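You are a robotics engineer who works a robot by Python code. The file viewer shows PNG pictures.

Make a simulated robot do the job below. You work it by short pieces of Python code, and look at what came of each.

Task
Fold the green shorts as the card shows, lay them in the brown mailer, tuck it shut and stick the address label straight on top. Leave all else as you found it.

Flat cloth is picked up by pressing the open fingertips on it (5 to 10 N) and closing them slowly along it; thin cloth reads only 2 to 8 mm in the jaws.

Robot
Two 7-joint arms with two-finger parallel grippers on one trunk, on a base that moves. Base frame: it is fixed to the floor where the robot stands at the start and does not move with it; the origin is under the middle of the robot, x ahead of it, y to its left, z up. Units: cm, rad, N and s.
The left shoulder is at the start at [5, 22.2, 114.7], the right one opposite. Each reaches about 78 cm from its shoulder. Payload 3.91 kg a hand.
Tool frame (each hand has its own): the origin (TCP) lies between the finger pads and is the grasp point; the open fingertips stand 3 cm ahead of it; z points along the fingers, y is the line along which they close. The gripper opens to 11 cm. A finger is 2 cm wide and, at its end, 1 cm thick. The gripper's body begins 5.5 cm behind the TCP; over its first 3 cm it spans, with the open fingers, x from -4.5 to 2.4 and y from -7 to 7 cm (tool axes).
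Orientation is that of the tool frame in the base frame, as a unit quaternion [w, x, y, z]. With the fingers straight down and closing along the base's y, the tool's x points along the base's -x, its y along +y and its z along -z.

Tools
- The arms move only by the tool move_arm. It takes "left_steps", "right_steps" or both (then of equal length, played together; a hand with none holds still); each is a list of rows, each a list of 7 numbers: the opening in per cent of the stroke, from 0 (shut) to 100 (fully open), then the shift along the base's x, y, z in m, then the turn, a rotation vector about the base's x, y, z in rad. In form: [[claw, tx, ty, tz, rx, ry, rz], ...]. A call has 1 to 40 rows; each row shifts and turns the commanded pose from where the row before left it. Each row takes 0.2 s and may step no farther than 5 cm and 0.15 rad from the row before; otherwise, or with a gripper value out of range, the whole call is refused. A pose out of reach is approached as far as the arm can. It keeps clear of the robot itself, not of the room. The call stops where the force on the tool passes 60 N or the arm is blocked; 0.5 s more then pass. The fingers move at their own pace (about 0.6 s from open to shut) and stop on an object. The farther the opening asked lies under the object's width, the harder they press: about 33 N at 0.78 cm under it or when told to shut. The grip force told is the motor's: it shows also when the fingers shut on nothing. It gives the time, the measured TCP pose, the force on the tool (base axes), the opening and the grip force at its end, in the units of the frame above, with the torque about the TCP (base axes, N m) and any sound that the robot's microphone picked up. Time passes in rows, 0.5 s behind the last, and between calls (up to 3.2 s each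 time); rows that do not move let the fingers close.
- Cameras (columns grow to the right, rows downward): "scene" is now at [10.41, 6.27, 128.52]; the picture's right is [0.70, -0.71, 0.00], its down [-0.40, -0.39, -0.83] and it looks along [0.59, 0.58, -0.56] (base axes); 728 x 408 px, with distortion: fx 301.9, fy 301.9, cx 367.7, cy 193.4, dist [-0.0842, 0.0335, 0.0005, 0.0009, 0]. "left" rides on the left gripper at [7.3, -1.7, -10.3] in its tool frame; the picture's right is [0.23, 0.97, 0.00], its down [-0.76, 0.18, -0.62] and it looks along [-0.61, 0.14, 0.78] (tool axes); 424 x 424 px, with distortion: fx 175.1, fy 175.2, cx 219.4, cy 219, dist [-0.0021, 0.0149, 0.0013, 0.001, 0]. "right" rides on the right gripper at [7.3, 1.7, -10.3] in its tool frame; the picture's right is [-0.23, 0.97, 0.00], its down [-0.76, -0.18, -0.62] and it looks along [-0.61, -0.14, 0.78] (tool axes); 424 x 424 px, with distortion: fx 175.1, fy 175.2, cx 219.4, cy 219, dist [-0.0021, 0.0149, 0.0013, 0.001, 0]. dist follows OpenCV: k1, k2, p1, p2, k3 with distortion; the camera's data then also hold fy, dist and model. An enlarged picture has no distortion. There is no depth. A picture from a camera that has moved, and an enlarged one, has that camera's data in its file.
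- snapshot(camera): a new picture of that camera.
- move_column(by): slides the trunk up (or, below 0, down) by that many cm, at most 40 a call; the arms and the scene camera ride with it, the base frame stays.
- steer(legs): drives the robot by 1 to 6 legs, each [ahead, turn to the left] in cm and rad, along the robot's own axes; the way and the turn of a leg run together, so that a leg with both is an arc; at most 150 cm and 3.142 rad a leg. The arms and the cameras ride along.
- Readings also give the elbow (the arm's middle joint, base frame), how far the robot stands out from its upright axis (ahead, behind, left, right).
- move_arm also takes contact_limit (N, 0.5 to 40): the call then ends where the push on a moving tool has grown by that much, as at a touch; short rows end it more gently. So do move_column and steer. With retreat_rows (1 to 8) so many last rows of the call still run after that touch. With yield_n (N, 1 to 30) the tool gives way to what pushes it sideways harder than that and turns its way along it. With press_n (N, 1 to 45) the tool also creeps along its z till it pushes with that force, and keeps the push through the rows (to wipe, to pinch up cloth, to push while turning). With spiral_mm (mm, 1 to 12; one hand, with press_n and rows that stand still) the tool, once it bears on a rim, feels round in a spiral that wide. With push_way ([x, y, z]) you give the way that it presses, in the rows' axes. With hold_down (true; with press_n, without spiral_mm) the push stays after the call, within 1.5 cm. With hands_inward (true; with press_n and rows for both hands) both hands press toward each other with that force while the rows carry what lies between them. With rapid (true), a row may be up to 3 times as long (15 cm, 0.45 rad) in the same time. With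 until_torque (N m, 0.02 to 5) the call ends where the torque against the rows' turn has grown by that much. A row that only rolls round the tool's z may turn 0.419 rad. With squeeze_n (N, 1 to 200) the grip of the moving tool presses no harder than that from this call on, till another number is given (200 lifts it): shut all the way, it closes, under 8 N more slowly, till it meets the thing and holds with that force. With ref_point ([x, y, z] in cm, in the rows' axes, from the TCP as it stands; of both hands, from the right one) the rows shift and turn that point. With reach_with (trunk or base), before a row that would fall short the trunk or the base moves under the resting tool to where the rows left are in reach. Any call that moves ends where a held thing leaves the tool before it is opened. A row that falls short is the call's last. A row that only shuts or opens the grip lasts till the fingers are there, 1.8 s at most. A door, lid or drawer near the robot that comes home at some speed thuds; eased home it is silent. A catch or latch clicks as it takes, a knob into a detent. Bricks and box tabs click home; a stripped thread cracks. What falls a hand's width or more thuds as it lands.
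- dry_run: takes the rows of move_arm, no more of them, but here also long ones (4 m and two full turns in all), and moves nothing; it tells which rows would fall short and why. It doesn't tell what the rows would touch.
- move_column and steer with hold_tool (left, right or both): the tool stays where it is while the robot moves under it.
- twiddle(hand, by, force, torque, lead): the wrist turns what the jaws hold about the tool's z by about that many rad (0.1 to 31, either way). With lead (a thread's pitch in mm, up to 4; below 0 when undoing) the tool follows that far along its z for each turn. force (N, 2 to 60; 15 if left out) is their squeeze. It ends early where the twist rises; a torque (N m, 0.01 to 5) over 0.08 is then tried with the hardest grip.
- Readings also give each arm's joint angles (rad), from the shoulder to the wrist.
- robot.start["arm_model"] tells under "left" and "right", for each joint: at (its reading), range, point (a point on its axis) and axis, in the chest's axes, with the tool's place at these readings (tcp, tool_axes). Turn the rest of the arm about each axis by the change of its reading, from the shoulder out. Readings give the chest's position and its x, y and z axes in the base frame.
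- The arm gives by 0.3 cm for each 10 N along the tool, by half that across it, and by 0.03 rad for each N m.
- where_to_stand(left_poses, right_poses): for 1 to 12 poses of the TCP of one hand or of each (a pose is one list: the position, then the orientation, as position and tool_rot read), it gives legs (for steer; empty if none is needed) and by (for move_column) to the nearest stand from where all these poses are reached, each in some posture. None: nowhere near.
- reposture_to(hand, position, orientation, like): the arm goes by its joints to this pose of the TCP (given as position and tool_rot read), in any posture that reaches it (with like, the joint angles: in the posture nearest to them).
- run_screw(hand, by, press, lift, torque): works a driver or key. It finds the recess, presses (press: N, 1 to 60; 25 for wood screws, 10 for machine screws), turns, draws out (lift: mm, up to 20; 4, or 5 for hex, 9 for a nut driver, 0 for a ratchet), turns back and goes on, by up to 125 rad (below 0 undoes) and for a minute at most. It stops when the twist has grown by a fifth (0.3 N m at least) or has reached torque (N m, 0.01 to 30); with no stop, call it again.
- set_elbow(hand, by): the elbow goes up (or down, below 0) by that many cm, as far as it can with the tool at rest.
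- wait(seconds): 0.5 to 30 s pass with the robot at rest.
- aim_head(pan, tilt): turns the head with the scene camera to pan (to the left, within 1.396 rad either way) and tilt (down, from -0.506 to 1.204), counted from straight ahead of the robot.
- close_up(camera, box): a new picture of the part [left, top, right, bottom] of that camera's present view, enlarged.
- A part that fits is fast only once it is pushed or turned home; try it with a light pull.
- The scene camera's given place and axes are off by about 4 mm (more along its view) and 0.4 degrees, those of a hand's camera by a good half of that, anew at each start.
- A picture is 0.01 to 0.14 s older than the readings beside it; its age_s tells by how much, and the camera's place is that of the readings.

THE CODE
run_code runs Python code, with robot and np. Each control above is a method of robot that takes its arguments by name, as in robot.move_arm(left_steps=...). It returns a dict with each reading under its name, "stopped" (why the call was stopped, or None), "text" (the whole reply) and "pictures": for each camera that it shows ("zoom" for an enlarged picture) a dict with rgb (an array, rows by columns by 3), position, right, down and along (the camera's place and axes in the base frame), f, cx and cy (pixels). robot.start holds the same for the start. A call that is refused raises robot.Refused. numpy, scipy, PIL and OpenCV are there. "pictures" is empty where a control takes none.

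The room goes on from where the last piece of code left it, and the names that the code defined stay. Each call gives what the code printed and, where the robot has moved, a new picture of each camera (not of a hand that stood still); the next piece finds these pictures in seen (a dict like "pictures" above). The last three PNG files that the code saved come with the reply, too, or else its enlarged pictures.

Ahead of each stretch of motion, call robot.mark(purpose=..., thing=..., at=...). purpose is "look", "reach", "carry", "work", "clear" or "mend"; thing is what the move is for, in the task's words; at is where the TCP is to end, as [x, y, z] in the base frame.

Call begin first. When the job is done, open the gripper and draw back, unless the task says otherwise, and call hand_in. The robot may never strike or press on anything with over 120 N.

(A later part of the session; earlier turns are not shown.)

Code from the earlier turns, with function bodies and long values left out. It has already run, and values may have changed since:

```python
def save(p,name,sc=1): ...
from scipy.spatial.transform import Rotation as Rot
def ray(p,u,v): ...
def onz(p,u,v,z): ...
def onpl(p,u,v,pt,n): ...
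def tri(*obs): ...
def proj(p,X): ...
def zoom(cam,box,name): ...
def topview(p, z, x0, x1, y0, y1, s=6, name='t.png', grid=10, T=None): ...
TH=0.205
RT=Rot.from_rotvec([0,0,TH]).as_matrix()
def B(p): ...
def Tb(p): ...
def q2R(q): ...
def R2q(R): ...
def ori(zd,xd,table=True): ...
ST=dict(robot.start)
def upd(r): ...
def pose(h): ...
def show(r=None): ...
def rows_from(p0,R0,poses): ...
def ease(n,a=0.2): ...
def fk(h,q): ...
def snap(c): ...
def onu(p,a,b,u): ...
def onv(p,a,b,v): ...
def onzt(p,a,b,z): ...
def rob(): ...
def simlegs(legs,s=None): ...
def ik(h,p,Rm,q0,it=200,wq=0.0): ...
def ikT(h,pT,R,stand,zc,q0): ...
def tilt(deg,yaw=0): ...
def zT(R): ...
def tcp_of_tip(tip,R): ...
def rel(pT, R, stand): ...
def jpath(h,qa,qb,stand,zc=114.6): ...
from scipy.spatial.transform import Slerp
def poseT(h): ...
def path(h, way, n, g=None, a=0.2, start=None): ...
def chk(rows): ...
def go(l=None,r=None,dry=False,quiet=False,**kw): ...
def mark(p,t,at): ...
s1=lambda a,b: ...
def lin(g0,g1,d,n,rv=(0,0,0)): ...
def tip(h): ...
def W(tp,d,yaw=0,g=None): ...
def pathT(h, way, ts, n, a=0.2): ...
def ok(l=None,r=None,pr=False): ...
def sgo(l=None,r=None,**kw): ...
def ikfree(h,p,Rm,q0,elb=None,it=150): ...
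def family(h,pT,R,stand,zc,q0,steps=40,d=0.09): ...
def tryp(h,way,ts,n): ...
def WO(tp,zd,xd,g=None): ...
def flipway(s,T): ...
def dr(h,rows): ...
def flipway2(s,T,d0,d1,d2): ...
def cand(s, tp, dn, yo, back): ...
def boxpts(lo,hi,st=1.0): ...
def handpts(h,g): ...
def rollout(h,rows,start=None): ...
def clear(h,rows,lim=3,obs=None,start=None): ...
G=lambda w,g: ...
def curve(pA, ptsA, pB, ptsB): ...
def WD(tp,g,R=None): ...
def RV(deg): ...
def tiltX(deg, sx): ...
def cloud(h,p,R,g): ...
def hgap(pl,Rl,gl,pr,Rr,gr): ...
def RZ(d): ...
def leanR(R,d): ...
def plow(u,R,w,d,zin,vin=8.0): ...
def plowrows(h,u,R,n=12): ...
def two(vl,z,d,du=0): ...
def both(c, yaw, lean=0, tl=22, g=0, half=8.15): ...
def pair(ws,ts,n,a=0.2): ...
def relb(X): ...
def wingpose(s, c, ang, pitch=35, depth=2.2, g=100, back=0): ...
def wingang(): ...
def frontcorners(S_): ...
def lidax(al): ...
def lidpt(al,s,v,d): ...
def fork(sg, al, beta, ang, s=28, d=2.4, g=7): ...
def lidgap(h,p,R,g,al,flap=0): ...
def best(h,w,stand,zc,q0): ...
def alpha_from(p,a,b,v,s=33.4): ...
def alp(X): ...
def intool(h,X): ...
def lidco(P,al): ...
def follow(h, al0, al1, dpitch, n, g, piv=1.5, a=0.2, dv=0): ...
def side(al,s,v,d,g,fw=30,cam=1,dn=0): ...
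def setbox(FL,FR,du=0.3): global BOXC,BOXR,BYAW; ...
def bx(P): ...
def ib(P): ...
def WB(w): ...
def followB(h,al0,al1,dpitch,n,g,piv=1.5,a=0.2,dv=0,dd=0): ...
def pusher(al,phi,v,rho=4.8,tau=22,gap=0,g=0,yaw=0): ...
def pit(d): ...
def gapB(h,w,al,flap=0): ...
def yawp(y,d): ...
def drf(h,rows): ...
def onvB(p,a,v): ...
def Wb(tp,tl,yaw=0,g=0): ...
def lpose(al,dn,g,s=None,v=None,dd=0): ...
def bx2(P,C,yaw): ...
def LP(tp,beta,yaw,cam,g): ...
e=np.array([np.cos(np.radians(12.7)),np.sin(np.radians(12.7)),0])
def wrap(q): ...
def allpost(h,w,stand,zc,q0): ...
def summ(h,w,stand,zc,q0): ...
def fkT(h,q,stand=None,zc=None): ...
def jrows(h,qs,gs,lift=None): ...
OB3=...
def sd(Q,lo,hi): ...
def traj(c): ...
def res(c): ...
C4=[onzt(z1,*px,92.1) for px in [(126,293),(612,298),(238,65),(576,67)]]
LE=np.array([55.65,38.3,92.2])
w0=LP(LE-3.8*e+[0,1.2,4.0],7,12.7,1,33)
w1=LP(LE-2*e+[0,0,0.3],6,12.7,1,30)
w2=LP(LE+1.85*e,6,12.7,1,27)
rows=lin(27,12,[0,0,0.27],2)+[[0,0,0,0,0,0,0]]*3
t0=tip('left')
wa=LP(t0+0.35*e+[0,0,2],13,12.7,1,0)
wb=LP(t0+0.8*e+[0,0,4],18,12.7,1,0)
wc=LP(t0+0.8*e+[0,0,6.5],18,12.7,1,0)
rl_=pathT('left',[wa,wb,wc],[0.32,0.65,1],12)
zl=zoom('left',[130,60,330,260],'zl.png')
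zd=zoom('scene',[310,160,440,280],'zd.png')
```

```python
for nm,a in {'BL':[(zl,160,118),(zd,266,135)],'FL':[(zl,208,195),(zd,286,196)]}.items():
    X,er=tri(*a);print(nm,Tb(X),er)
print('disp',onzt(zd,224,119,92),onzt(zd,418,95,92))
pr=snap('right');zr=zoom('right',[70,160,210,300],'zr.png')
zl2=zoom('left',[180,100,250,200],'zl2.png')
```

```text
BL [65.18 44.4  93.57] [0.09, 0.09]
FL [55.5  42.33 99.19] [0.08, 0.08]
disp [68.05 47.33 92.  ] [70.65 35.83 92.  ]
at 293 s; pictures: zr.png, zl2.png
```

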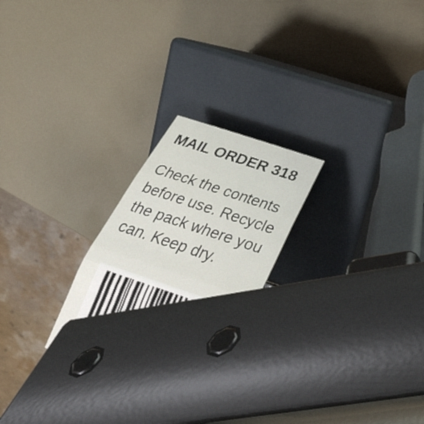

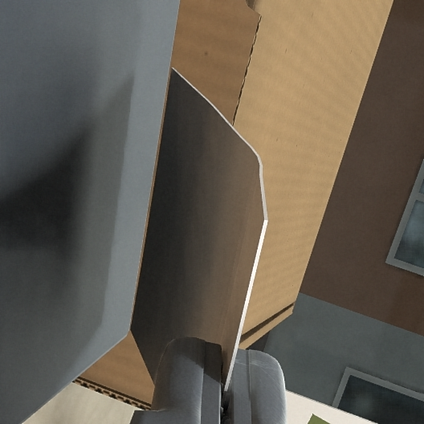

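```python
setbox(C4[0],C4[1],du=0.55);print(BOXC,np.degrees(BYAW))
YB=1.45;eb=np.array([np.cos(np.radians(YB)),np.sin(np.radians(YB)),0])
p,R=poseT('left');M=RT.T@R.as_matrix()
print('label in tool',M.T@(np.array([55.5,42.33,99.19])-p),M.T@(np.array([65.18,44.4,93.57])-p))
TP=bx([73.7+8.4,49.1,93.65]);print(TP)
wf=LP(TP,17,YB,1,0)
st2=(27.05,38.85,0.04)
summ('left',wf,st2,120.8,np.array(ST['left_joint angles']))
OB3['box']=([77.4,30.6,85],[111.6,68.2,92.3])
Mf=RT.T@wf[1].as_matrix()
dispP=np.array([[68.3,47.5],[70.9,35.8],[59.9,33.2],[57.2,44.7]])
for k_,P in handpts('left',0).items():
    Q=P@Mf.T+wf[0];Rd=Rot.from_rotvec([0,0,-np.radians(12.7)]);Qd=Rd.apply(Q-[68.3,47.5,0])
    print(k_,'box',round(sd(Q,*OB3['box']),1),'disp',round(sd(Qd,[-13,-12,85],[0,0,92.3]),1))
qr=np.array(ST['right_joint angles'])
for tl,yw in ((25,45),(33,45),(33,60),(40,60),(33,80),(40,80)):
    w=W(TP+7.4*eb+[0,0,-1.1],tl,yw,0)
    print(tl,yw,hgap(wf[0],wf[1],10,w[0],w[1],0),best('right',w,st2,120.8,qr))
```

```text
[77.64 48.97  0.  ] 1.5607737526759085
label in tool [ 3.93 -0.33  1.14] [ 3.85 -2.48 12.32]
[85.84 49.2  93.65]
   q6 1 m0.28 [ 0.23  0.01 -0.47  1.71  2.58  0.8   2.23] [40. 61. 92.] | lo [39. 59. 92.] hi [ 50.  73. 101.] [ 0.76  0.46 -1.24  1.71  2.75  1.13  2.99]
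   q6 -1 m0.80 [ 0.91  0.49 -1.44  1.71 -0.33 -1.18 -0.01] [ 52.  74. 104.] | lo [39. 59. 92.] hi [ 61.  65. 124.] [ 1.72  0.12 -2.54  1.71  0.15 -1.27  0.93]
finger box 0.4 disp 9.1
body box 0.8 disp 0.9
cam box 4.2 disp 6.8
wrist box 7.2 disp 2.1
25 45 2.7 unreachable
33 45 1.7 elbz 111..119 best m0.23 elb [ 61.  25. 116.] q [ 1.39 -0.17 -1.59  0.45 -1.57  0.85 -0.16]
33 60 2.0 unreachable
40 60 1.8 elbz 111..118 best m0.29 elb [ 61.  23. 115.] q [ 1.35 -0.11 -1.52  0.42 -1.32  0.8  -0.66]
33 80 4.1 unreachable
40 80 4.1 unreachable
at 293 s; pictures: none, as the robot has not moved
```

```python
st2=(31.1,39.0,0.04)
summ('left',wf,st2,120.8,np.array(ST['left_joint angles']))
for tl,yw in ((20,45),(25,45),(25,60),(25,75),(30,75),(25,90),(30,90)):
    w=W(TP+7.4*eb+[0,0,-1.1],tl,yw,0)
    print(tl,yw,hgap(wf[0],wf[1],10,w[0],w[1],0),best('right',w,st2,120.8,qr))
```

```text
q6 1 m0.32 [ 0.13  0.05 -0.53  1.86  2.54  0.86  2.27] [41. 62. 92.] | lo [40. 60. 91.] hi [ 53.  75. 101.] [ 0.7   0.5  -1.27  1.86  2.71  1.23  3.  ]
   q6 -1 m0.66 [ 1.02  0.53 -1.65  1.86 -0.3  -1.34  0.14] [ 57.  76. 107.] | lo [40. 60. 91.] hi [ 65.  66. 123.] [ 1.71  0.15 -2.52  1.86  0.13 -1.41  0.92]
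20 45 3.3 elbz 113..120 best m0.15 elb [ 65.  27. 117.] q [ 1.43 -0.25 -1.57  0.4  -1.62  1.11 -0.1 ]
25 45 2.7 elbz 109..123 best m0.30 elb [ 66.  23. 116.] q [ 1.42 -0.1  -1.59  0.67 -1.68  1.01  0.04]
25 60 2.7 elbz 111..121 best m0.26 elb [ 66.  24. 116.] q [ 1.42 -0.14 -1.59  0.51 -1.48  1.03 -0.4 ]
25 75 3.8 unreachable
30 75 3.7 elbz 113..118 best m0.23 elb [ 65.  25. 116.] q [ 1.4  -0.18 -1.56  0.34 -1.26  1.06 -0.88]
25 90 5.0 unreachable
30 90 5.1 unreachable
at 293 s; pictures: none, as the robot has not moved
```

```python
hd=ST['robot x, y, heading'][2]-TH;hv=np.array([np.cos(hd),np.sin(hd),0])
t0=tip('left')
wl1=LP(t0+[2,2.5,2.3],18,10,1,0);wl2=LP(TP-19*hv+[0,0,8.5],17,YB,1,0)
PP=TP+7.4*eb+[0,0,-1.1]
wr=W(PP-19*hv+[1,-5,9.5],28,50,0)
rl_=pathT('left',[wl1,wl2],[0.33,1],10);rr_=pathT('right',[wr],[1],10)
print(chk(rl_),chk(rr_),min(hgap(*a,*b) for a,b in zip(rollout('left',rl_),rollout('right',rr_))))
mark('carry','address label',wf[0])
r=sgo(rl_,rr_,quiet=True)
r=upd(robot.steer(legs=[[19,0]]));show(r)
print(tip('left'),tip('right'))
zl=zoom('left',[130,60,330,260],'zl.png')
z1=zoom('scene',[170,110,470,280],'z1.png')
```

```text
(np.float64(1.89), np.float64(0.026)) (np.float64(1.37), np.float64(0.022)) 5.5
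stopped: None | t 297.6
left T [ 83.04  49.12 103.1 ] z [ 0.96  0.02 -0.29] x [-0.03  1.   -0.  ] F [-0.09  0.53 -2.  ] w 0.03 gf 5.8 elb [51.7  72.29 98.5 ] q [ 0.61  0.4  -0.94  2.02 -0.32 -1.32 -0.53]
right T [ 93.44  43.34 104.71] z [ 0.3   0.36 -0.88] x [0.57 0.67 0.47] F [0.46 1.23 1.1 ] w 0.0 gf 25.8 elb [ 66.77  16.55 122.3 ] q [ 1.63  0.12 -1.67  0.92 -1.45  1.04 -0.04]
chest [ 31.1   39.02 120.8 ] robot [22.74, 44.75, 0.252] out [67.0, 29.0, 39.0, 30.0]
  > stops so far: 2, the hardest at 60 N
[ 85.91  49.2  102.22] [ 94.35  44.42 102.07]
at 298 s; pictures: scene, right, left, zl.png, z1.png
```

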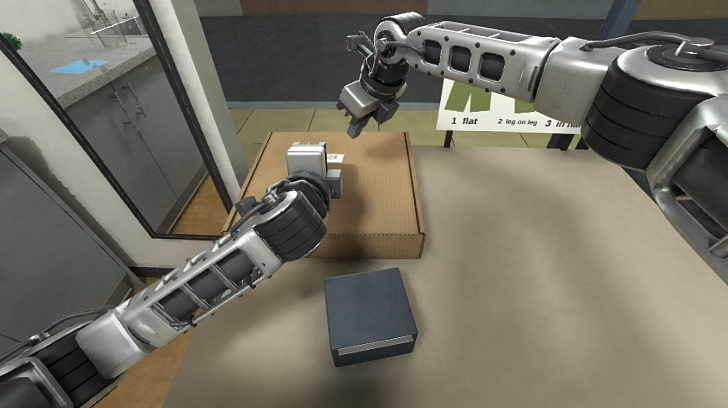

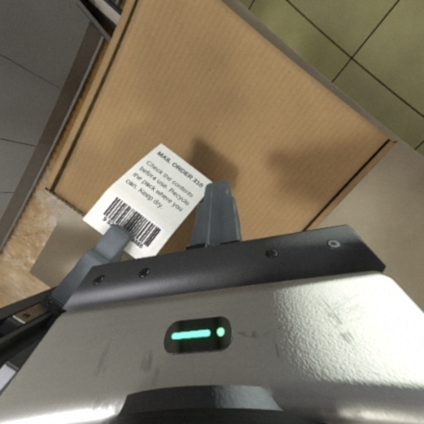

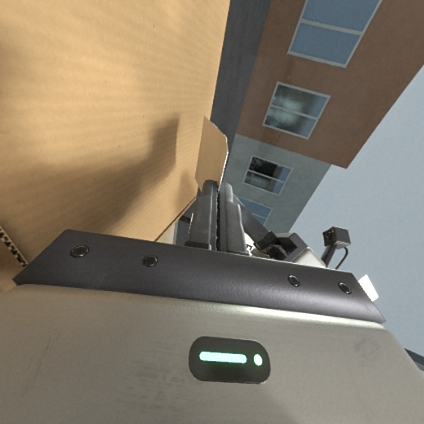

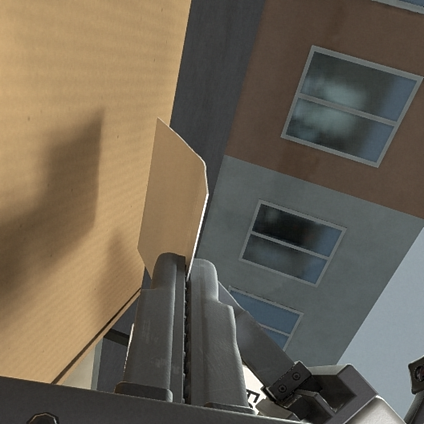

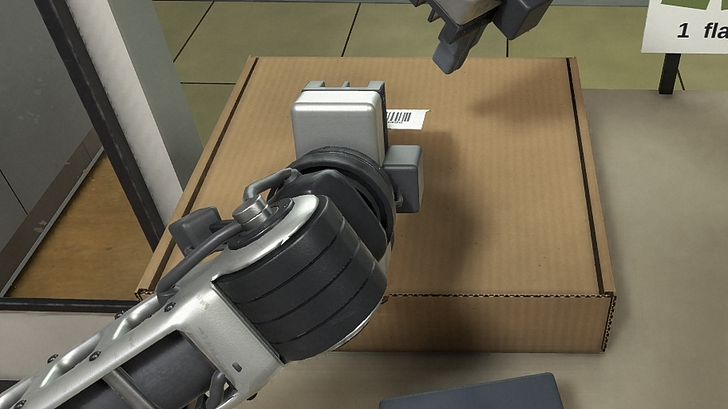

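```python
zr=zoom('right',[65,125,225,285],'zr.png')
pr=snap('right');save(pr,'r.png',2)
```

```text
at 298 s; pictures: zr.png, r.png
```

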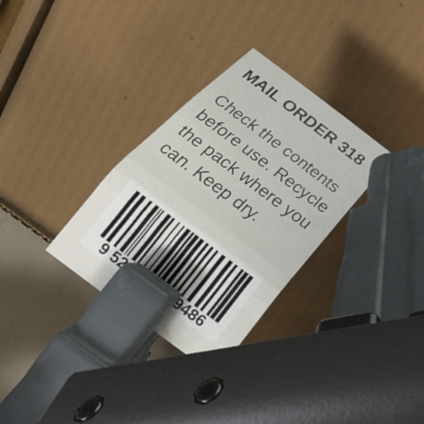

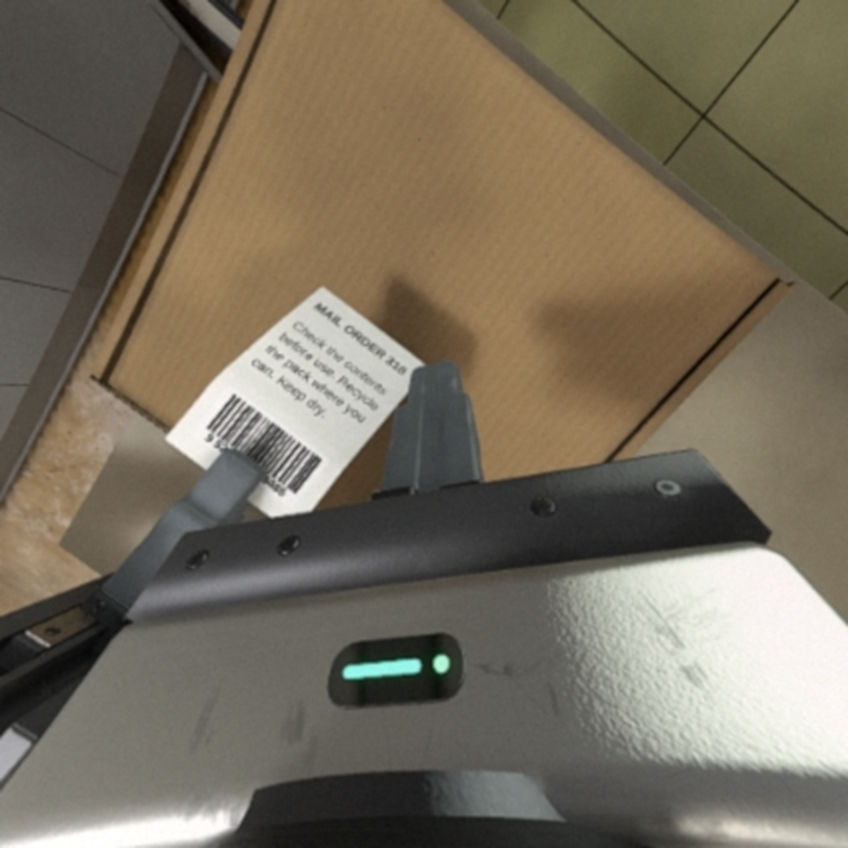

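```python
def ang(a,b): d=b-a;return round(float(np.degrees(np.arctan2(d[1],d[0]))),2)
BLx,er=tri((zr,253,47),(zl,159,117));BLx=Tb(BLx);print('BL',BLx,er)
FLx,er=tri((zr,46,251),(zl,208,195));FLx=Tb(FLx);print('FL',FLx,er,'left edge yaw',ang(FLx,BLx))
print('far edge',ang(onzt(zr,390,152,BLx[2]),onzt(zr,253,47,BLx[2]))-90,np.linalg.norm(onzt(zr,390,152,BLx[2])-onzt(zr,253,47,BLx[2])))
print('near edge',ang(onzt(zr,184,354,FLx[2]),onzt(zr,46,251,FLx[2]))-90)
h=lambda x,y:onzt(pr,x/2-0.25,y/2-0.25,92.2)
print('box left',ang(h(104,382),h(272,0)),'right',ang(h(612,458),h(779,281)),'back',ang(h(779,278),h(447,3))-90,h(104,382),h(779,281),h(168,431))
print(onzt(z1,613,293,92.1),onzt(z1,400,295,92.1))
```

```text
BL [94.07 53.21 97.02] [0.04, 0.04]
FL [ 84.25  52.93 102.38] [0.02, 0.02] left edge yaw 1.67
far edge 1.4099999999999966 7.311448135621417
near edge 1.0100000000000051
box left 2.33 right 1.3 back 1.1400000000000006 [77.17 65.72 92.2 ] [111.12  32.59  92.2 ] [77.1  59.65 92.2 ]
[77.84 30.9  92.1 ] [77.  47.  92.1]
at 298 s; pictures: none, as the robot has not moved
```

```python
TP=np.array([85.6,49.2,93.7]);PP=TP+7.3*eb+[0,0,-1.2]
way=[LP(TP+1.1*eb+[0,0,3.85],17,YB,1,0),LP(TP+0.55*eb+[0,0,2.6],17,YB,1,0),LP(TP+0.15*eb+[0,0,1.2],17,YB,1,0),LP(TP,17,YB,1,0)]
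rl_=pathT('left',way,[0.42,0.58,0.78,1],12)
rr_=pathT('right',[W(PP+[0.6,-1.5,6],28,50,0),W(PP+[0,0,1.3],28,50,0)],[0.55,1],12)
print(chk(rl_),chk(rr_),min(hgap(*a,*b) for a,b in zip(rollout('left',rl_),rollout('right',rr_))),clear('left',rl_,1.2,{'box':OB3['box']}))
mark('carry','address label',way[-1][0])
r=sgo(rl_,rr_,contact_limit=8)
print(tip('left'),tip('right'))
zl=zoom('left',[130,60,330,260],'zl.png')
zr=zoom('right',[40,90,300,300],'zr.png')
```

```text
(np.float64(1.15), np.float64(0.001)) (np.float64(1.13), np.float64(0.001)) 3.0 {('body', 'box'): (1.0, 12), ('finger', 'box'): (0.4, 12)}
stopped: None | t 303.2
left T [82.75 49.13 94.66] z [ 0.96  0.02 -0.29] x [-0.03  1.   -0.  ] F [ 0.66  1.7  -0.9 ] w 0.03 gf 6.5 elb [48.44 72.35 96.4 ] q [ 0.47  0.41 -1.    1.87 -0.51 -1.13 -0.37]
right T [91.92 48.34 96.46] z [ 0.3   0.36 -0.88] x [0.57 0.67 0.47] F [-0.16  0.24  2.2 ] w 0.0 gf 25.8 elb [ 66.53  20.79 118.  ] q [ 1.49 -0.02 -1.73  0.82 -1.53  0.91  0.01]
chest [ 31.15  39.01 120.8 ] robot [22.79, 44.77, 0.252] out [66.0, 29.0, 39.0, 29.0]
  > left joints allow a turn about the tool's z of: [3.84, -1.745]
  > right joints allow a turn about the tool's z of: [2.967, -2.967]
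  > stops so far: 2, the hardest at 60 N
[85.62 49.2  93.78] [92.83 49.43 93.82]
at 303 s; pictures: scene, right, left, zl.png, zr.png
```

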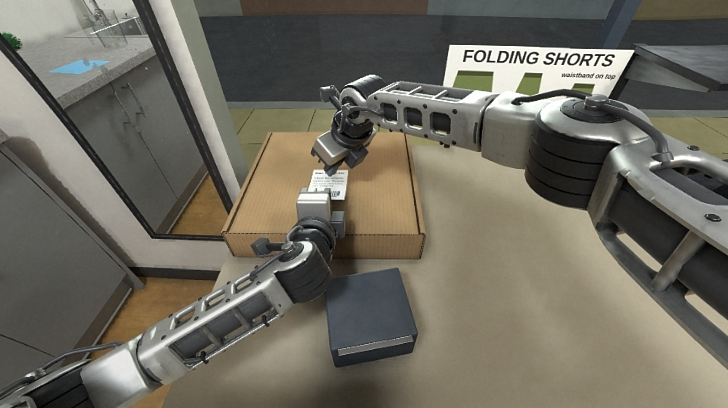

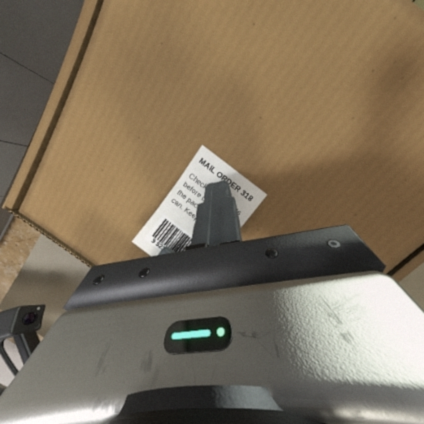

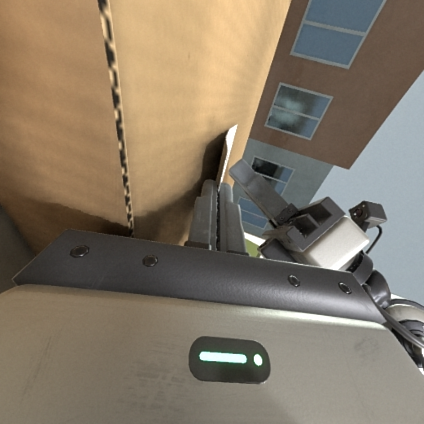

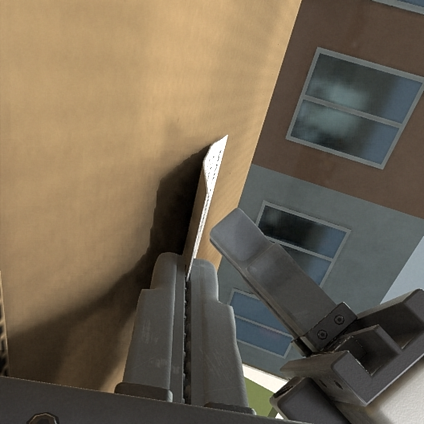

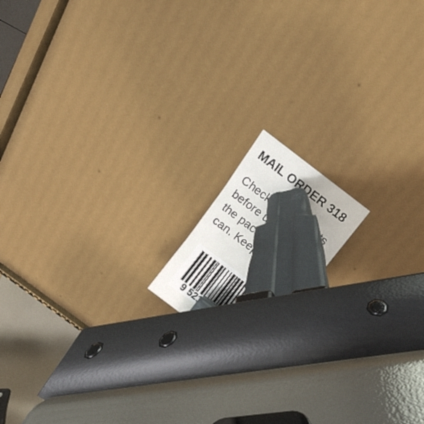

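```python
a=onzt(zr,264,129,92.3);b=onzt(zr,370,211,92.3);print(a,b,ang(b,a)-90,'front wall',ang(onzt(zr,83,329,92.2),onzt(zr,0,268,92.2))-90)
assert abs(ang(b,a)-90-YB)<2
mark('work','address label',poseT('right')[0]+[0,0,-1.3])
r=go(None,lin(0,0,[0,0,-0.8],2)+[[0,0,0,0,0,0,0]]*5,press_n=10,push_way=[0,0,-1],hold_down=True)
print(tip('left'),tip('right'))
zl=zoom('left',[130,60,330,260],'zl.png')
```

```text
[95.09 53.3  92.3 ] [95.27 45.85 92.3 ] 1.3799999999999955 front wall 1.1099999999999994
stopped: None | t 304.8
left T [82.67 49.11 94.66] z [ 0.96  0.02 -0.29] x [-0.02  1.   -0.  ] F [ 1.15  1.6  -0.8 ] w 0.03 gf 5.7 elb [48.44 72.35 96.4 ] q [ 0.47  0.41 -1.    1.87 -0.52 -1.13 -0.37]
right T [91.87 48.29 95.49] z [ 0.31  0.36 -0.88] x [0.57 0.67 0.48] F [-1.31  0.07  9.8 ] w 0.0 gf 26.2 elb [ 66.45  20.91 117.5 ] q [ 1.47 -0.03 -1.74  0.81 -1.54  0.89  0.01]
chest [ 31.07  38.99 120.81] robot [22.79, 44.76, 0.252] out [65.0, 29.0, 39.0, 29.0]
  > right joints allow a turn about the tool's z of: [2.967, -2.967]
  > stops so far: 2, the hardest at 60 N
[85.54 49.18 93.78] [92.8  49.38 92.85]
at 305 s; pictures: scene, right, zl.png
```

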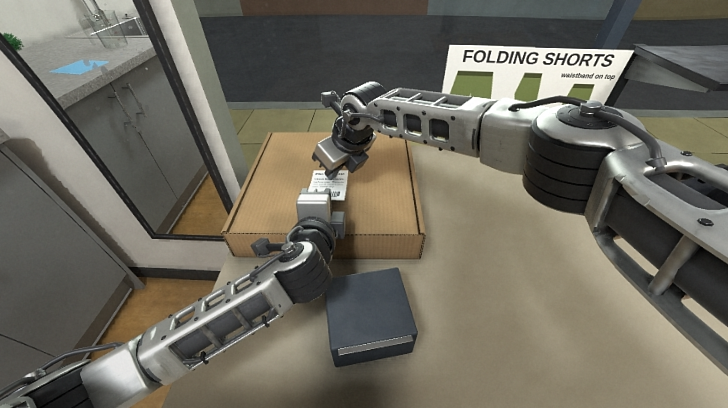

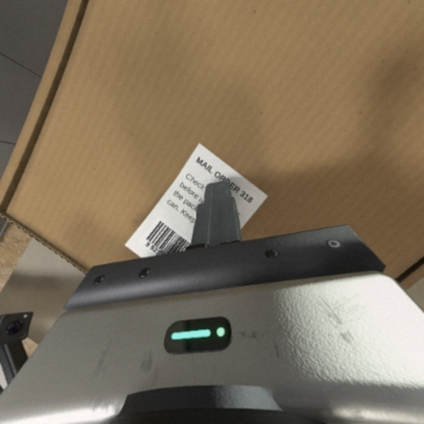

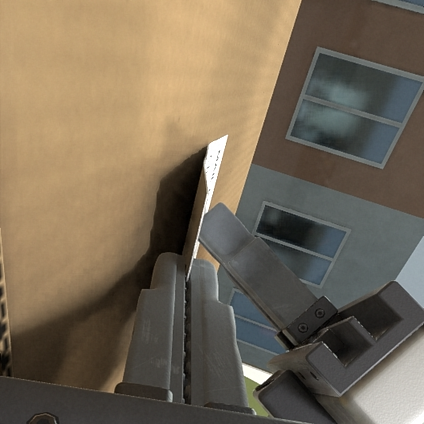

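```python
t0=tip('left')
way=[LP(t0+[0,0,0.75],17,YB,1,14),LP(t0+[0,0,0.85],17,YB,1,14),LP(t0-2.6*eb+[0,0,1.9],17,YB,1,14),LP(t0-5.5*eb+[0,2,5.5],17,YB,1,25),LP(t0-11*eb+[0,11,9.5],17,-8,1,60)]
r1=lin(0,14,[0,0,0.8],2)+[[14,0,0,0,0,0,0]]
p0,R0=poseT('left')
from scipy.interpolate import PchipInterpolator
ts=[0,0.3,0.56,1];PW=[p0+[0,0,0.8]]+[w[0] for w in way[2:]];s=np.clip(ease(12,0.25),0,1)
pp=PchipInterpolator(ts,np.array(PW))(s);RR=Slerp(ts,Rot.concatenate([R0]+[w[1] for w in way[2:]]))(s);gg=np.interp(s,ts,[14,14,25,60])
rl_=r1+rows_from(B(PW[0]),R0,[(gg[i],B(pp[i]),RR[i]) for i in range(12)])
Rd=Rot.from_rotvec([0,0,-np.radians(12.7)])
for (p,R,g) in rollout('left',rl_):
    Q=np.concatenate(list(handpts('left',g).values()))@(RT.T@R.as_matrix()).T+p
    print(round(sd(Q,*OB3['box']),1),round(sd(Rd.apply(Q-[68.3,47.5,0]),[-13,-12,85],[0,0,92.3]),1),hgap(p,R,g,*poseT('right'),0),end=' | ')
mark('clear','address label',way[-1][0])
r=sgo(rl_,None)
zl=zoom('left',[130,60,330,260],'zl.png')
z1=zoom('scene',[270,130,400,220],'z1.png')
```

```text
0.6 0.6 2.3 | 0.6 0.6 1.5 | 0.6 0.6 1.5 | 0.6 0.4 1.5 | 0.7 0.1 1.6 | 1.1 0.2 2.0 | 1.7 0.5 1.8 | 2.6 1.3 1.1 | 4.0 2.6 1.7 | 5.0 3.7 3.3 | 5.6 5.4 5.0 | 6.3 7.9 7.1 | 7.1 10.7 9.5 | 7.7 12.8 11.3 | 7.9 13.8 12.2 | [(np.float64(2.88), np.float64(0.038))] left hand would fall short: row 15 (row 15: joint 4 at its end (1 is at the shoulder); short by 0.7 cm and 0.0 rad; the last pose is in reach with the trunk moved by -25.0 cm; with reach_with the robot looks for a place from which the rows are in reach)
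Traceback (most recent call last):
  File "code163", line 15, in <module>
    r=sgo(rl_,None)
  File "code33", line 11, in sgo
    if not ok(l,r): raise Exception('dry run not clean')
                    ^^^^^^^^^^^^^^^^^^^^^^^^^^^^^^^^^^^^
Exception: dry run not clean
at 305 s; pictures: scene
```

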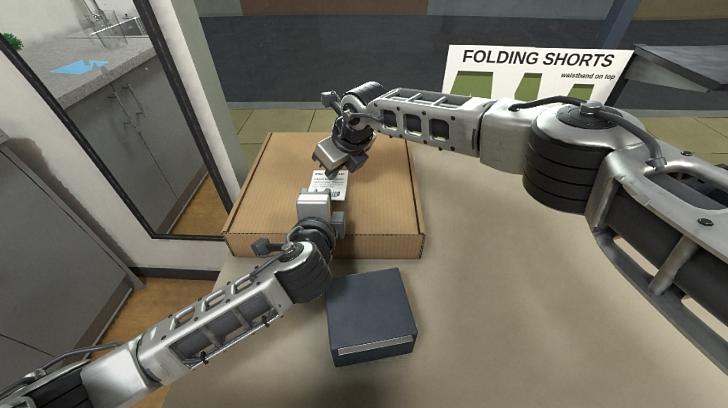

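```python
def outrows(way,ts,gs_):
    PW=[p0+[0,0,0.8]]+[w[0] for w in way];s=np.clip(ease(12,0.25),0,1)
    pp=PchipInterpolator(ts,np.array(PW))(s);RR=Slerp(ts,Rot.concatenate([R0]+[w[1] for w in way]))(s);gg=np.interp(s,ts,gs_)
    return r1+rows_from(B(PW[0]),R0,[(gg[i],B(pp[i]),RR[i]) for i in range(12)])
way=[LP(t0-1.0*eb+[0,0.7,1.25],18,0.5,1,14),LP(t0-2.7*eb+[0,2,1.9],18,-1,1,14),LP(t0-5*eb+[0,6,4],18,-4,1,25),LP(t0-7*eb+[0,14,7],18,-12,1,60)]
rl_=outrows(way,[0,0.13,0.3,0.58,1],[14,14,14,25,60])
for (p,R,g) in rollout('left',rl_):
    Q=np.concatenate(list(handpts('left',g).values()))@(RT.T@R.as_matrix()).T+p
    print(round(sd(Q,*OB3['box']),1),round(sd(Rd.apply(Q-[68.3,47.5,0]),[-13,-12,85],[0,0,92.3]),1),hgap(p,R,g,*poseT('right'),0),end=' | ')
print(chk(rl_),drf('left',rl_))
```

```text
0.6 0.6 2.3 | 0.6 0.6 1.5 | 0.6 0.6 1.5 | 0.7 0.5 1.4 | 0.9 0.5 1.3 | 1.3 0.8 1.9 | 1.7 1.6 2.0 | 2.1 3.0 2.5 | 2.8 4.8 3.7 | 3.3 6.7 5.1 | 3.6 8.7 6.6 | 3.9 10.7 8.1 | 4.1 12.9 9.9 | 4.3 14.4 11.1 | 4.4 15.2 11.8 | (np.float64(2.22), np.float64(0.034)) OK
at 305 s; pictures: scene
```

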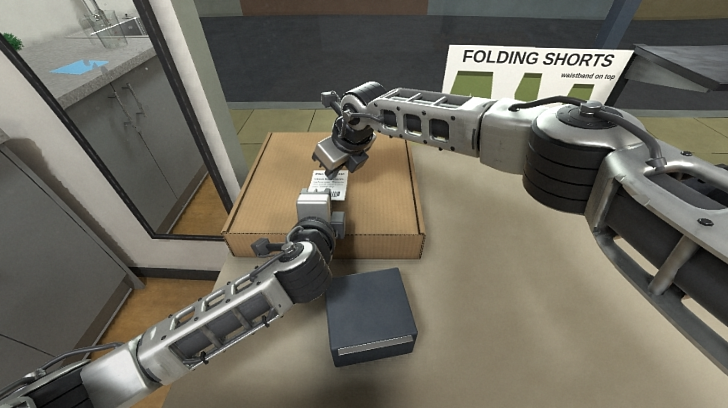

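```python
mark('clear','address label',way[-1][0])
r=sgo(rl_,None)
zl=zoom('left',[100,100,260,260],'zl.png')
z1=zoom('scene',[270,130,400,220],'z1.png')
```

```text
stopped: None | t 309.5
left T [ 75.8   63.67 101.69] z [ 0.93 -0.2  -0.31] x [ 0.21  0.98 -0.  ] F [-0.88  0.18 -1.2 ] w 6.63 gf 0.0 elb [ 39.23  88.98 110.2 ] q [ 0.33  1.21 -0.76  2.32 -0.11 -0.74 -0.28]
right T [91.88 48.29 95.49] z [ 0.31  0.36 -0.88] x [0.57 0.67 0.48] F [-1.02  0.52  9.4 ] w 0.0 gf 25.6 elb [ 66.45  20.91 117.5 ] q [ 1.47 -0.03 -1.74  0.81 -1.54  0.89  0.01]
chest [ 31.06  38.99 120.81] robot [22.79, 44.76, 0.252] out [65.0, 29.0, 57.0, 29.0]
  > left joints allow a turn about the tool's z of: [3.142, -4.014]
  > stops so far: 2, the hardest at 60 N
at 310 s; pictures: scene, left, zl.png, z1.png
```

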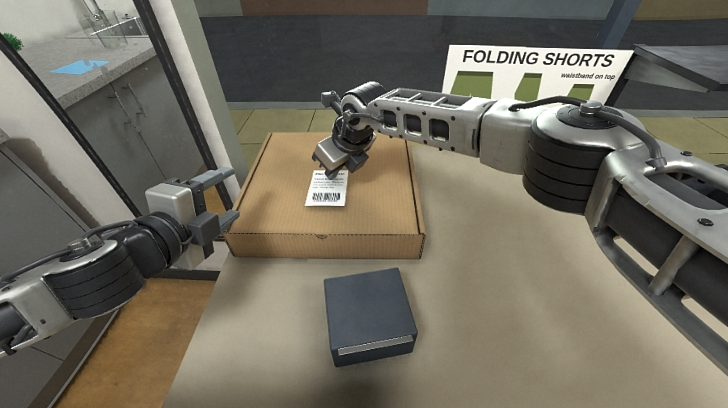

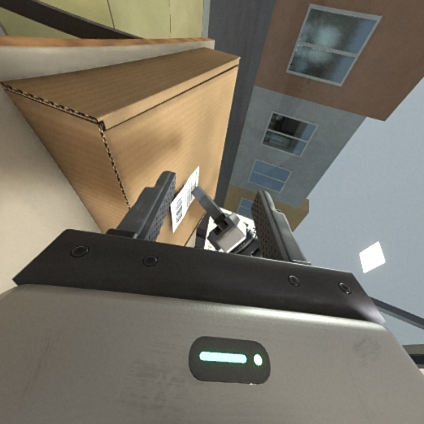

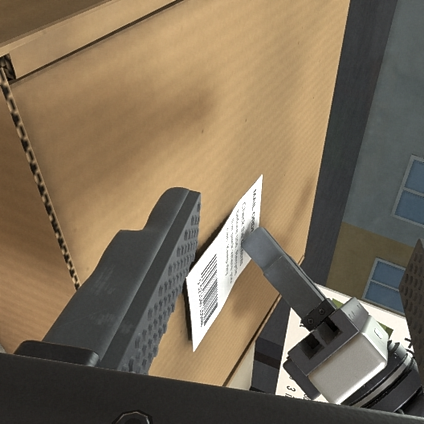

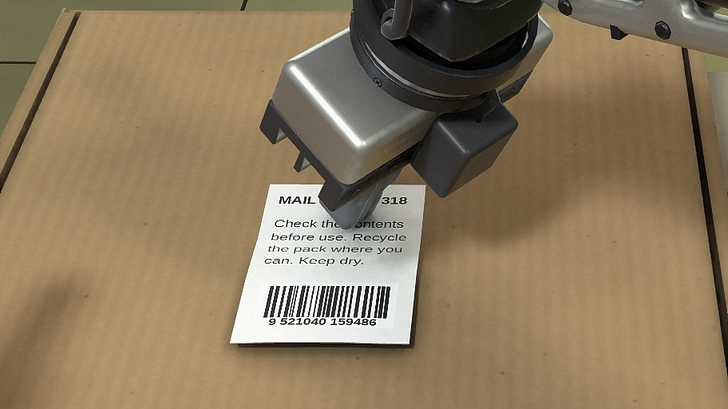

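```python
NL=onzt(z1,230,343,92.7);NR=onzt(z1,409,345,92.7);print(NL,NR,onzt(z1,270,184,92.3),onzt(z1,425,185,92.3))
qr=np.array(ST['right_joint angles']);st2=(31.06,38.99,0.047)
for tl,yw in ((15,2),(22,2),(28,2),(22,15)):
    for u in (94,90.5,85):
        print(tl,yw,u,best('right',W([u,49.4,92.7],tl,yw,30),st2,120.8,qr))
```

```text
[83.25 53.02 92.7 ] [83.43 45.47 92.7 ] [94.5  53.31 92.3 ] [94.72 45.79 92.3 ]
15 2 94 unreachable
15 2 90.5 elbz 113..121 best m0.08 elb [ 64.  30. 117.] q [ 1.42 -0.32 -1.53  0.45 -1.9   1.3   0.82]
15 2 85 elbz 107..128 best m0.29 elb [ 66.  24. 117.] q [ 1.43 -0.12 -1.6   0.98 -1.92  1.37  1.15]
22 2 94 none -0.06
22 2 90.5 elbz 110..125 best m0.21 elb [ 65.  26. 116.] q [ 1.42 -0.2  -1.6   0.75 -2.01  1.25  1.04]
22 2 85 elbz 105..130 best m0.33 elb [ 66.  22. 115.] q [ 1.38 -0.07 -1.57  1.13 -2.11  1.38  1.27]
28 2 94 elbz 111..122 best m0.14 elb [ 64.  28. 116.] q [ 1.4  -0.26 -1.6   0.59 -2.07  1.14  0.98]
28 2 90.5 elbz 108..126 best m0.26 elb [ 65.  24. 115.] q [ 1.38 -0.14 -1.57  0.91 -2.19  1.26  1.16]
28 2 85 elbz 105..130 best m0.36 elb [ 66.  22. 115.] q [ 1.37 -0.04 -1.6   1.23 -2.23  1.37  1.37]
22 15 94 elbz 113..120 best m0.11 elb [ 64.  29. 117.] q [ 1.42 -0.29 -1.59  0.43 -1.85  1.12  0.57]
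22 15 90.5 elbz 108..125 best m0.28 elb [ 66.  24. 116.] q [ 1.41 -0.12 -1.58  0.84 -1.98  1.2   0.82]
22 15 85 elbz 104..130 best m0.39 elb [ 66.  21. 115.] q [ 1.38 -0.01 -1.55  1.19 -2.09  1.31  1.04]
at 310 s; pictures: none, as the robot has not moved
```

```python
def dab(u,first=False):
    v=49.55+(u-94)*np.tan(np.radians(YB));tp=np.array([u+0.7,v,93.15]);t=tip('right')
    p,R=poseT('right')
    if first:
        rows=pathT('right',[(p+[0,0,1.3],R,0),W((t+tp)/2+[0,0,1.6],28,20,30),W(tp+[0,0,0.7],28,YB,36),W(tp,28,YB,36)],[0.14,0.55,0.87,1],10)
    else:
        rows=pathT('right',[W(t+[-0.3,0,1.2],28,YB,36),W(tp+[0.3,0,0.8],28,YB,36),W(tp,28,YB,36)],[0.33,0.67,1],4)
    mark('work','address label',W(tp-[0,0,0.3],28,YB)[0])
    sgo(None,rows,quiet=True)
    r=go(None,[[36,0,0,0,0,0,0]]*4,press_n=10,push_way=[0,0,-1],quiet=True)
    print(u,tip('right'),Tb(ST['right_contact_force']),ST['right_width'])
dab(93.9,True)
zr=zoom('right',[110,100,330,280],'zr.png')
dab(90.3)
z1=zoom('scene',[270,130,400,220],'z1.png')
zl=zoom('left',[150,150,230,250],'zl.png')
```

```text
93.9 [94.54 49.6  92.86] [-1.97 -1.12  9.9 ] 3.97
90.3 [91.   49.39 92.81] [-1.4  -1.34 10.7 ] 3.97
at 315 s; pictures: scene, right, zr.png, z1.png, zl.png
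```

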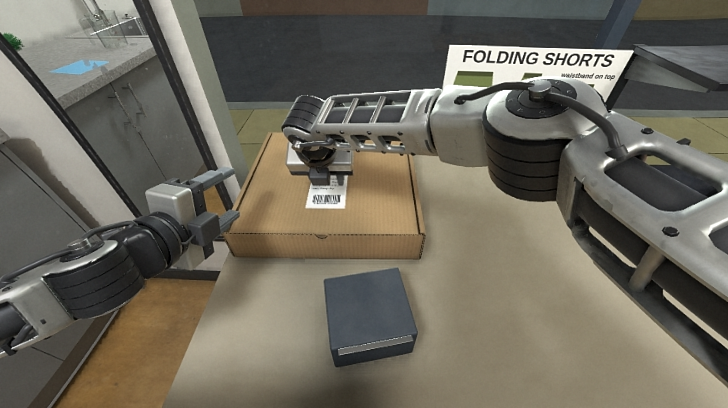

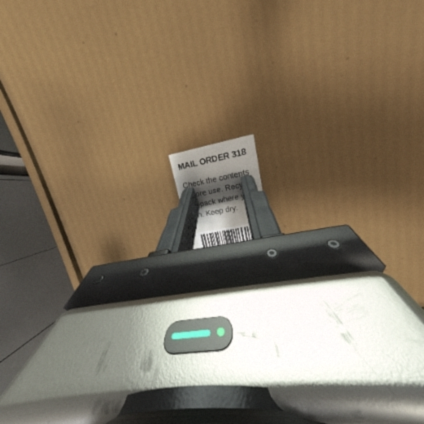

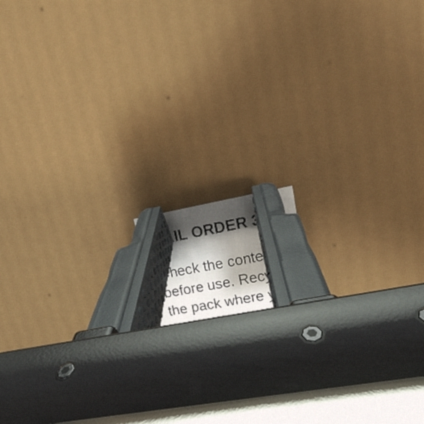

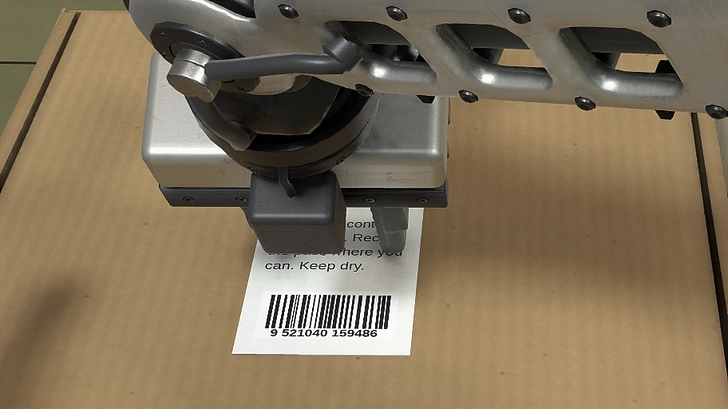

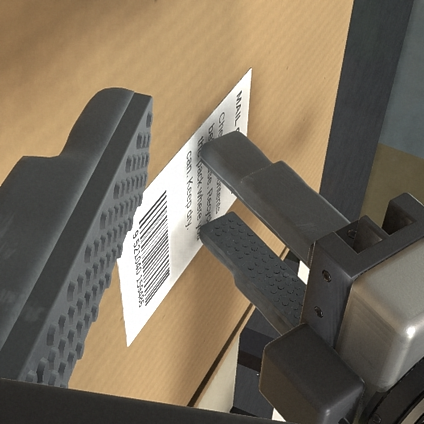

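```python
for u in (88.4,86.6,84.7): dab(u)
z1=zoom('scene',[270,130,400,220],'z1.png')
zl=zoom('left',[150,150,230,250],'zl.png')
```

```text
88.4 [89.04 49.41 92.78] [-2.28 -1.16  9.7 ] 3.97
86.6 [87.34 49.38 92.76] [-0.57 -3.25 11.  ] 3.94
84.7 [85.36 49.36 92.73] [-0.31 -2.49 10.1 ] 3.97
at 321 s; pictures: scene, right, z1.png, zl.png
```

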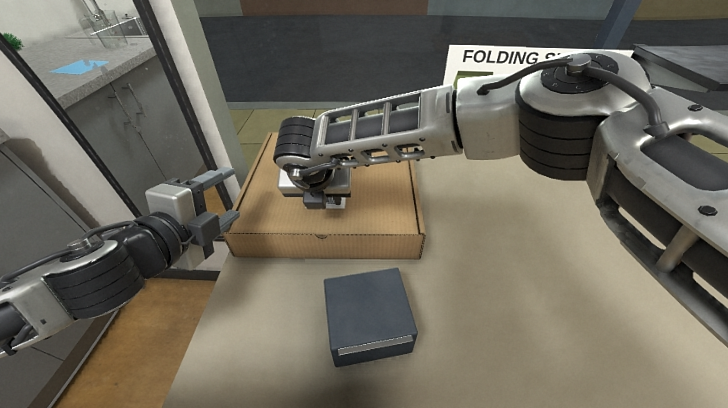

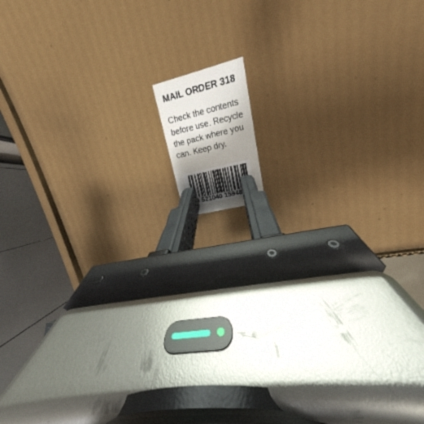

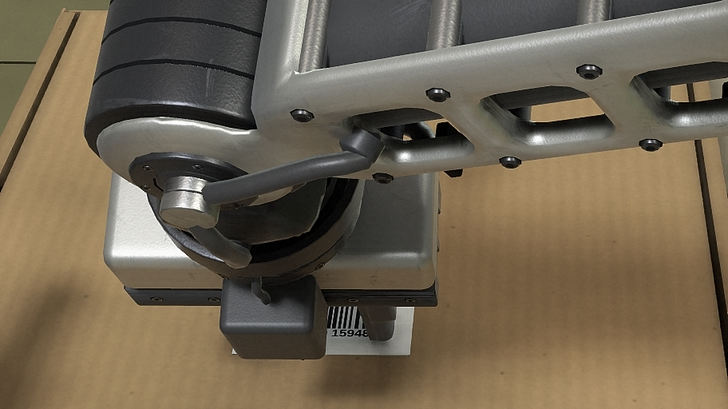

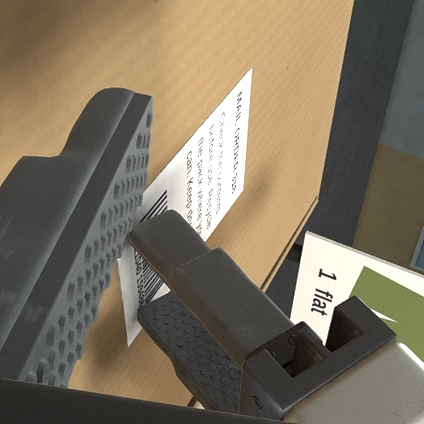

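```python
p,R=poseT('right')
wr=W([77,24,106],28,5,100)
rr_=pathT('right',[(p+[-0.3,0,3.5],R,36),W([82,40,103.5],28,3,70),wr],[0.18,0.5,1],13)
wl=LP([80,74,105],22,-15,1,100)
rl_=pathT('left',[wl],[1],13)
print(chk(rl_),chk(rr_),drf('left',rl_),drf('right',rr_))
mark('clear','mailer',wr[0])
r=sgo(rl_,rr_)
z1=zoom('scene',[190,110,470,280],'z1.png')
z2=zoom('scene',[285,160,375,220],'z2.png')
zl=zoom('left',[60,90,260,290],'zl.png')
```

```text
(np.float64(1.08), np.float64(0.008)) (np.float64(4.09), np.float64(0.007)) OK OK
stopped: None | t 325.0
left T [ 77.36  74.65 106.16] z [ 0.9  -0.24 -0.37] x [ 0.26  0.96 -0.  ] F [-1.63  1.97 -1.4 ] w 10.85 gf 0.1 elb [ 35.41  91.2  121.6 ] q [ 0.36  1.62 -0.68  2.13  0.27 -0.26 -0.31]
right T [ 75.62  23.89 108.23] z [ 0.47  0.04 -0.88] x [0.88 0.07 0.47] F [ 0.17 -1.16  1.8 ] w 10.76 gf 0.1 elb [ 56.87  -3.55 129.4 ] q [ 2.03  0.86 -1.93  2.18 -1.81  1.25  1.32]
chest [ 31.13  39.01 120.92] robot [22.79, 44.77, 0.252] out [53.0, 29.0, 58.0, 50.0]
  > left joints allow a turn about the tool's z of: [4.538, -3.316]
  > right joints allow a turn about the tool's z of: [1.745, -4.363]
  > stops so far: 2, the hardest at 60 N
at 325 s; pictures: scene, right, left, z1.png, z2.png, zl.png
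```

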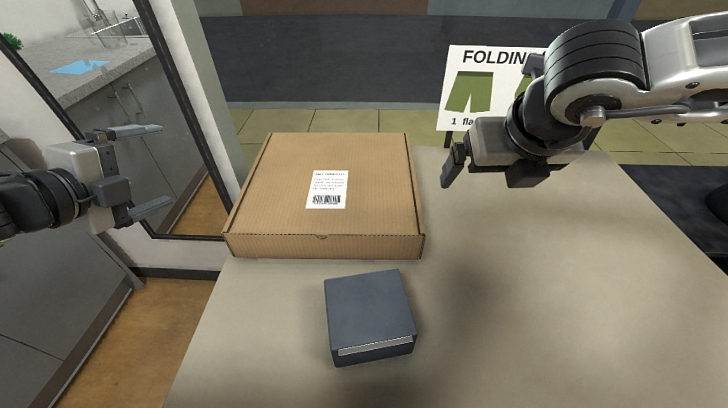

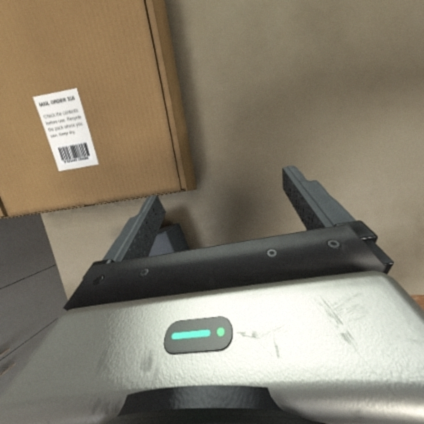

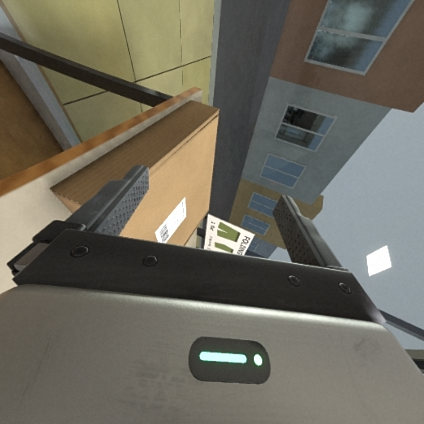

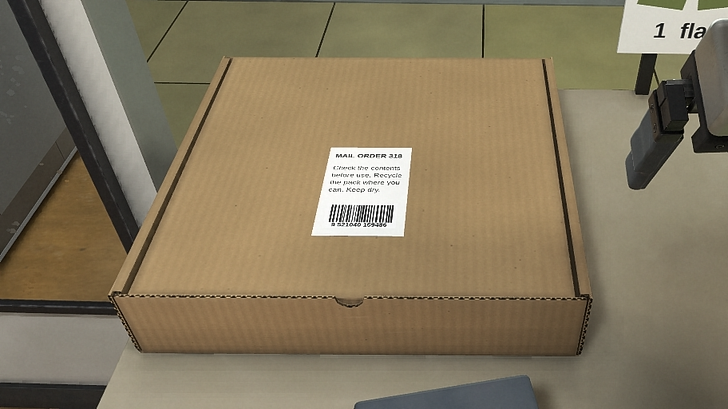

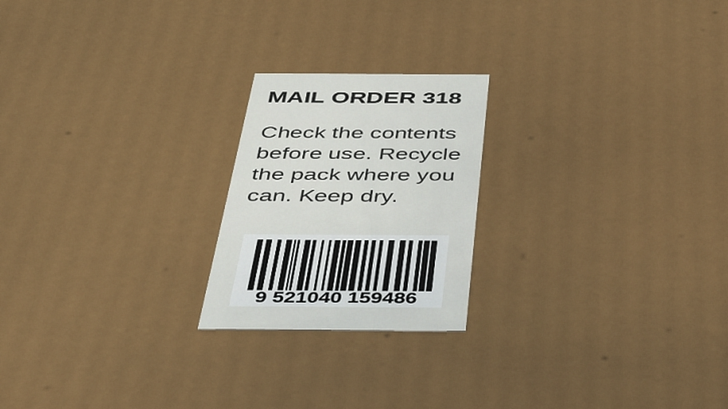

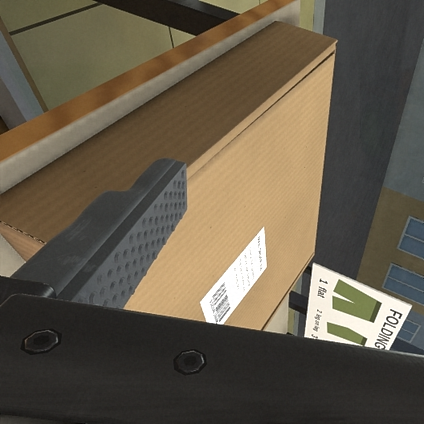

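```python
r=upd(robot.wait(seconds=3))
z1b=zoom('scene',[190,110,470,280],'z1.png')
z3=zoom('scene',[215,215,435,275],'z3.png')
ps=snap('scene')
print('image change',np.abs(z1b['rgb'].astype(float)-z1['rgb'])[60:360,110:600].mean())
Lc=[onzt(z2,*px,92.25) for px in [(197,329),(467,330),(255,73),(490,74)]];print(Lc)
Bc=[onzt(z1b,*px,92.1) for px in [(108,294),(593,297),(224,57),(552,59)]];print(Bc)
print('label',ang(Lc[0],Lc[2]),ang(Lc[1],Lc[3]),ang(Lc[1],Lc[0])-90,'box',ang(Bc[0],Bc[2]),ang(Bc[1],Bc[3]),ang(Bc[1],Bc[0])-90)
print('dispenser',onzt(ps,324,279,92),onzt(ps,400,269,92))
print(r['text'][-300:])
```

```text
image change 1.4322721088435375
[array([83.07, 52.99, 92.25]), array([83.33, 45.4 , 92.25]), array([94.57, 53.32, 92.25]), array([94.82, 45.75, 92.25])]
[array([76.48, 67.18, 92.1 ]), array([77.63, 30.61, 92.1 ]), array([110.16,  67.93,  92.1 ]), array([111.18,  31.7 ,  92.1 ])]
label 1.67 1.74 1.9699999999999989 box 1.28 1.85 1.8100000000000023
dispenser [68.22 47.27 92.  ] [70.52 35.42 92.  ]
ravel left (down, up): [-45.0, 3.2]
robot x, y, heading: [22.79, 44.76, 0.252]
stands out: [53.0, 29.0, 58.0, 50.0]
chest position: [22.54, 44.53, 120.92]
chest axes: [[0.9699, 0.2436, 0.0], [-0.2436, 0.9699, 0.0], [0.0, 0.0, 1.0]]
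head pan, tilt: [-0.002, 0.749]
stops so far: 2, the hardest at 60 N
at 328 s; pictures: scene, z1.png, z3.png
```

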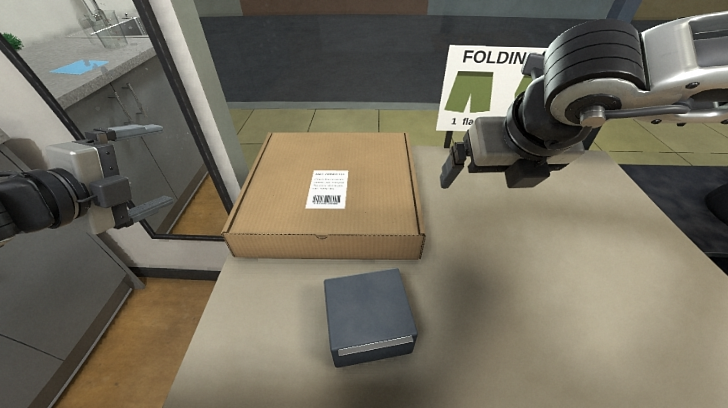

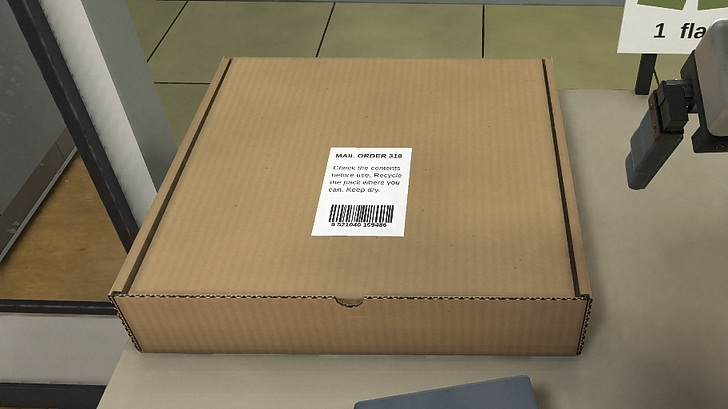

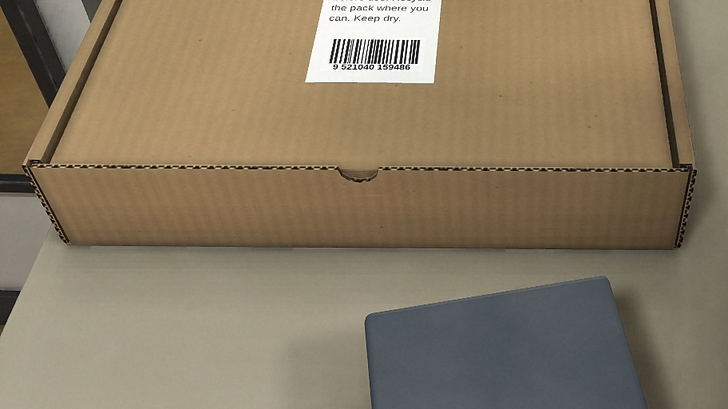

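Request:
hand_in()

```text
Handed in.
```

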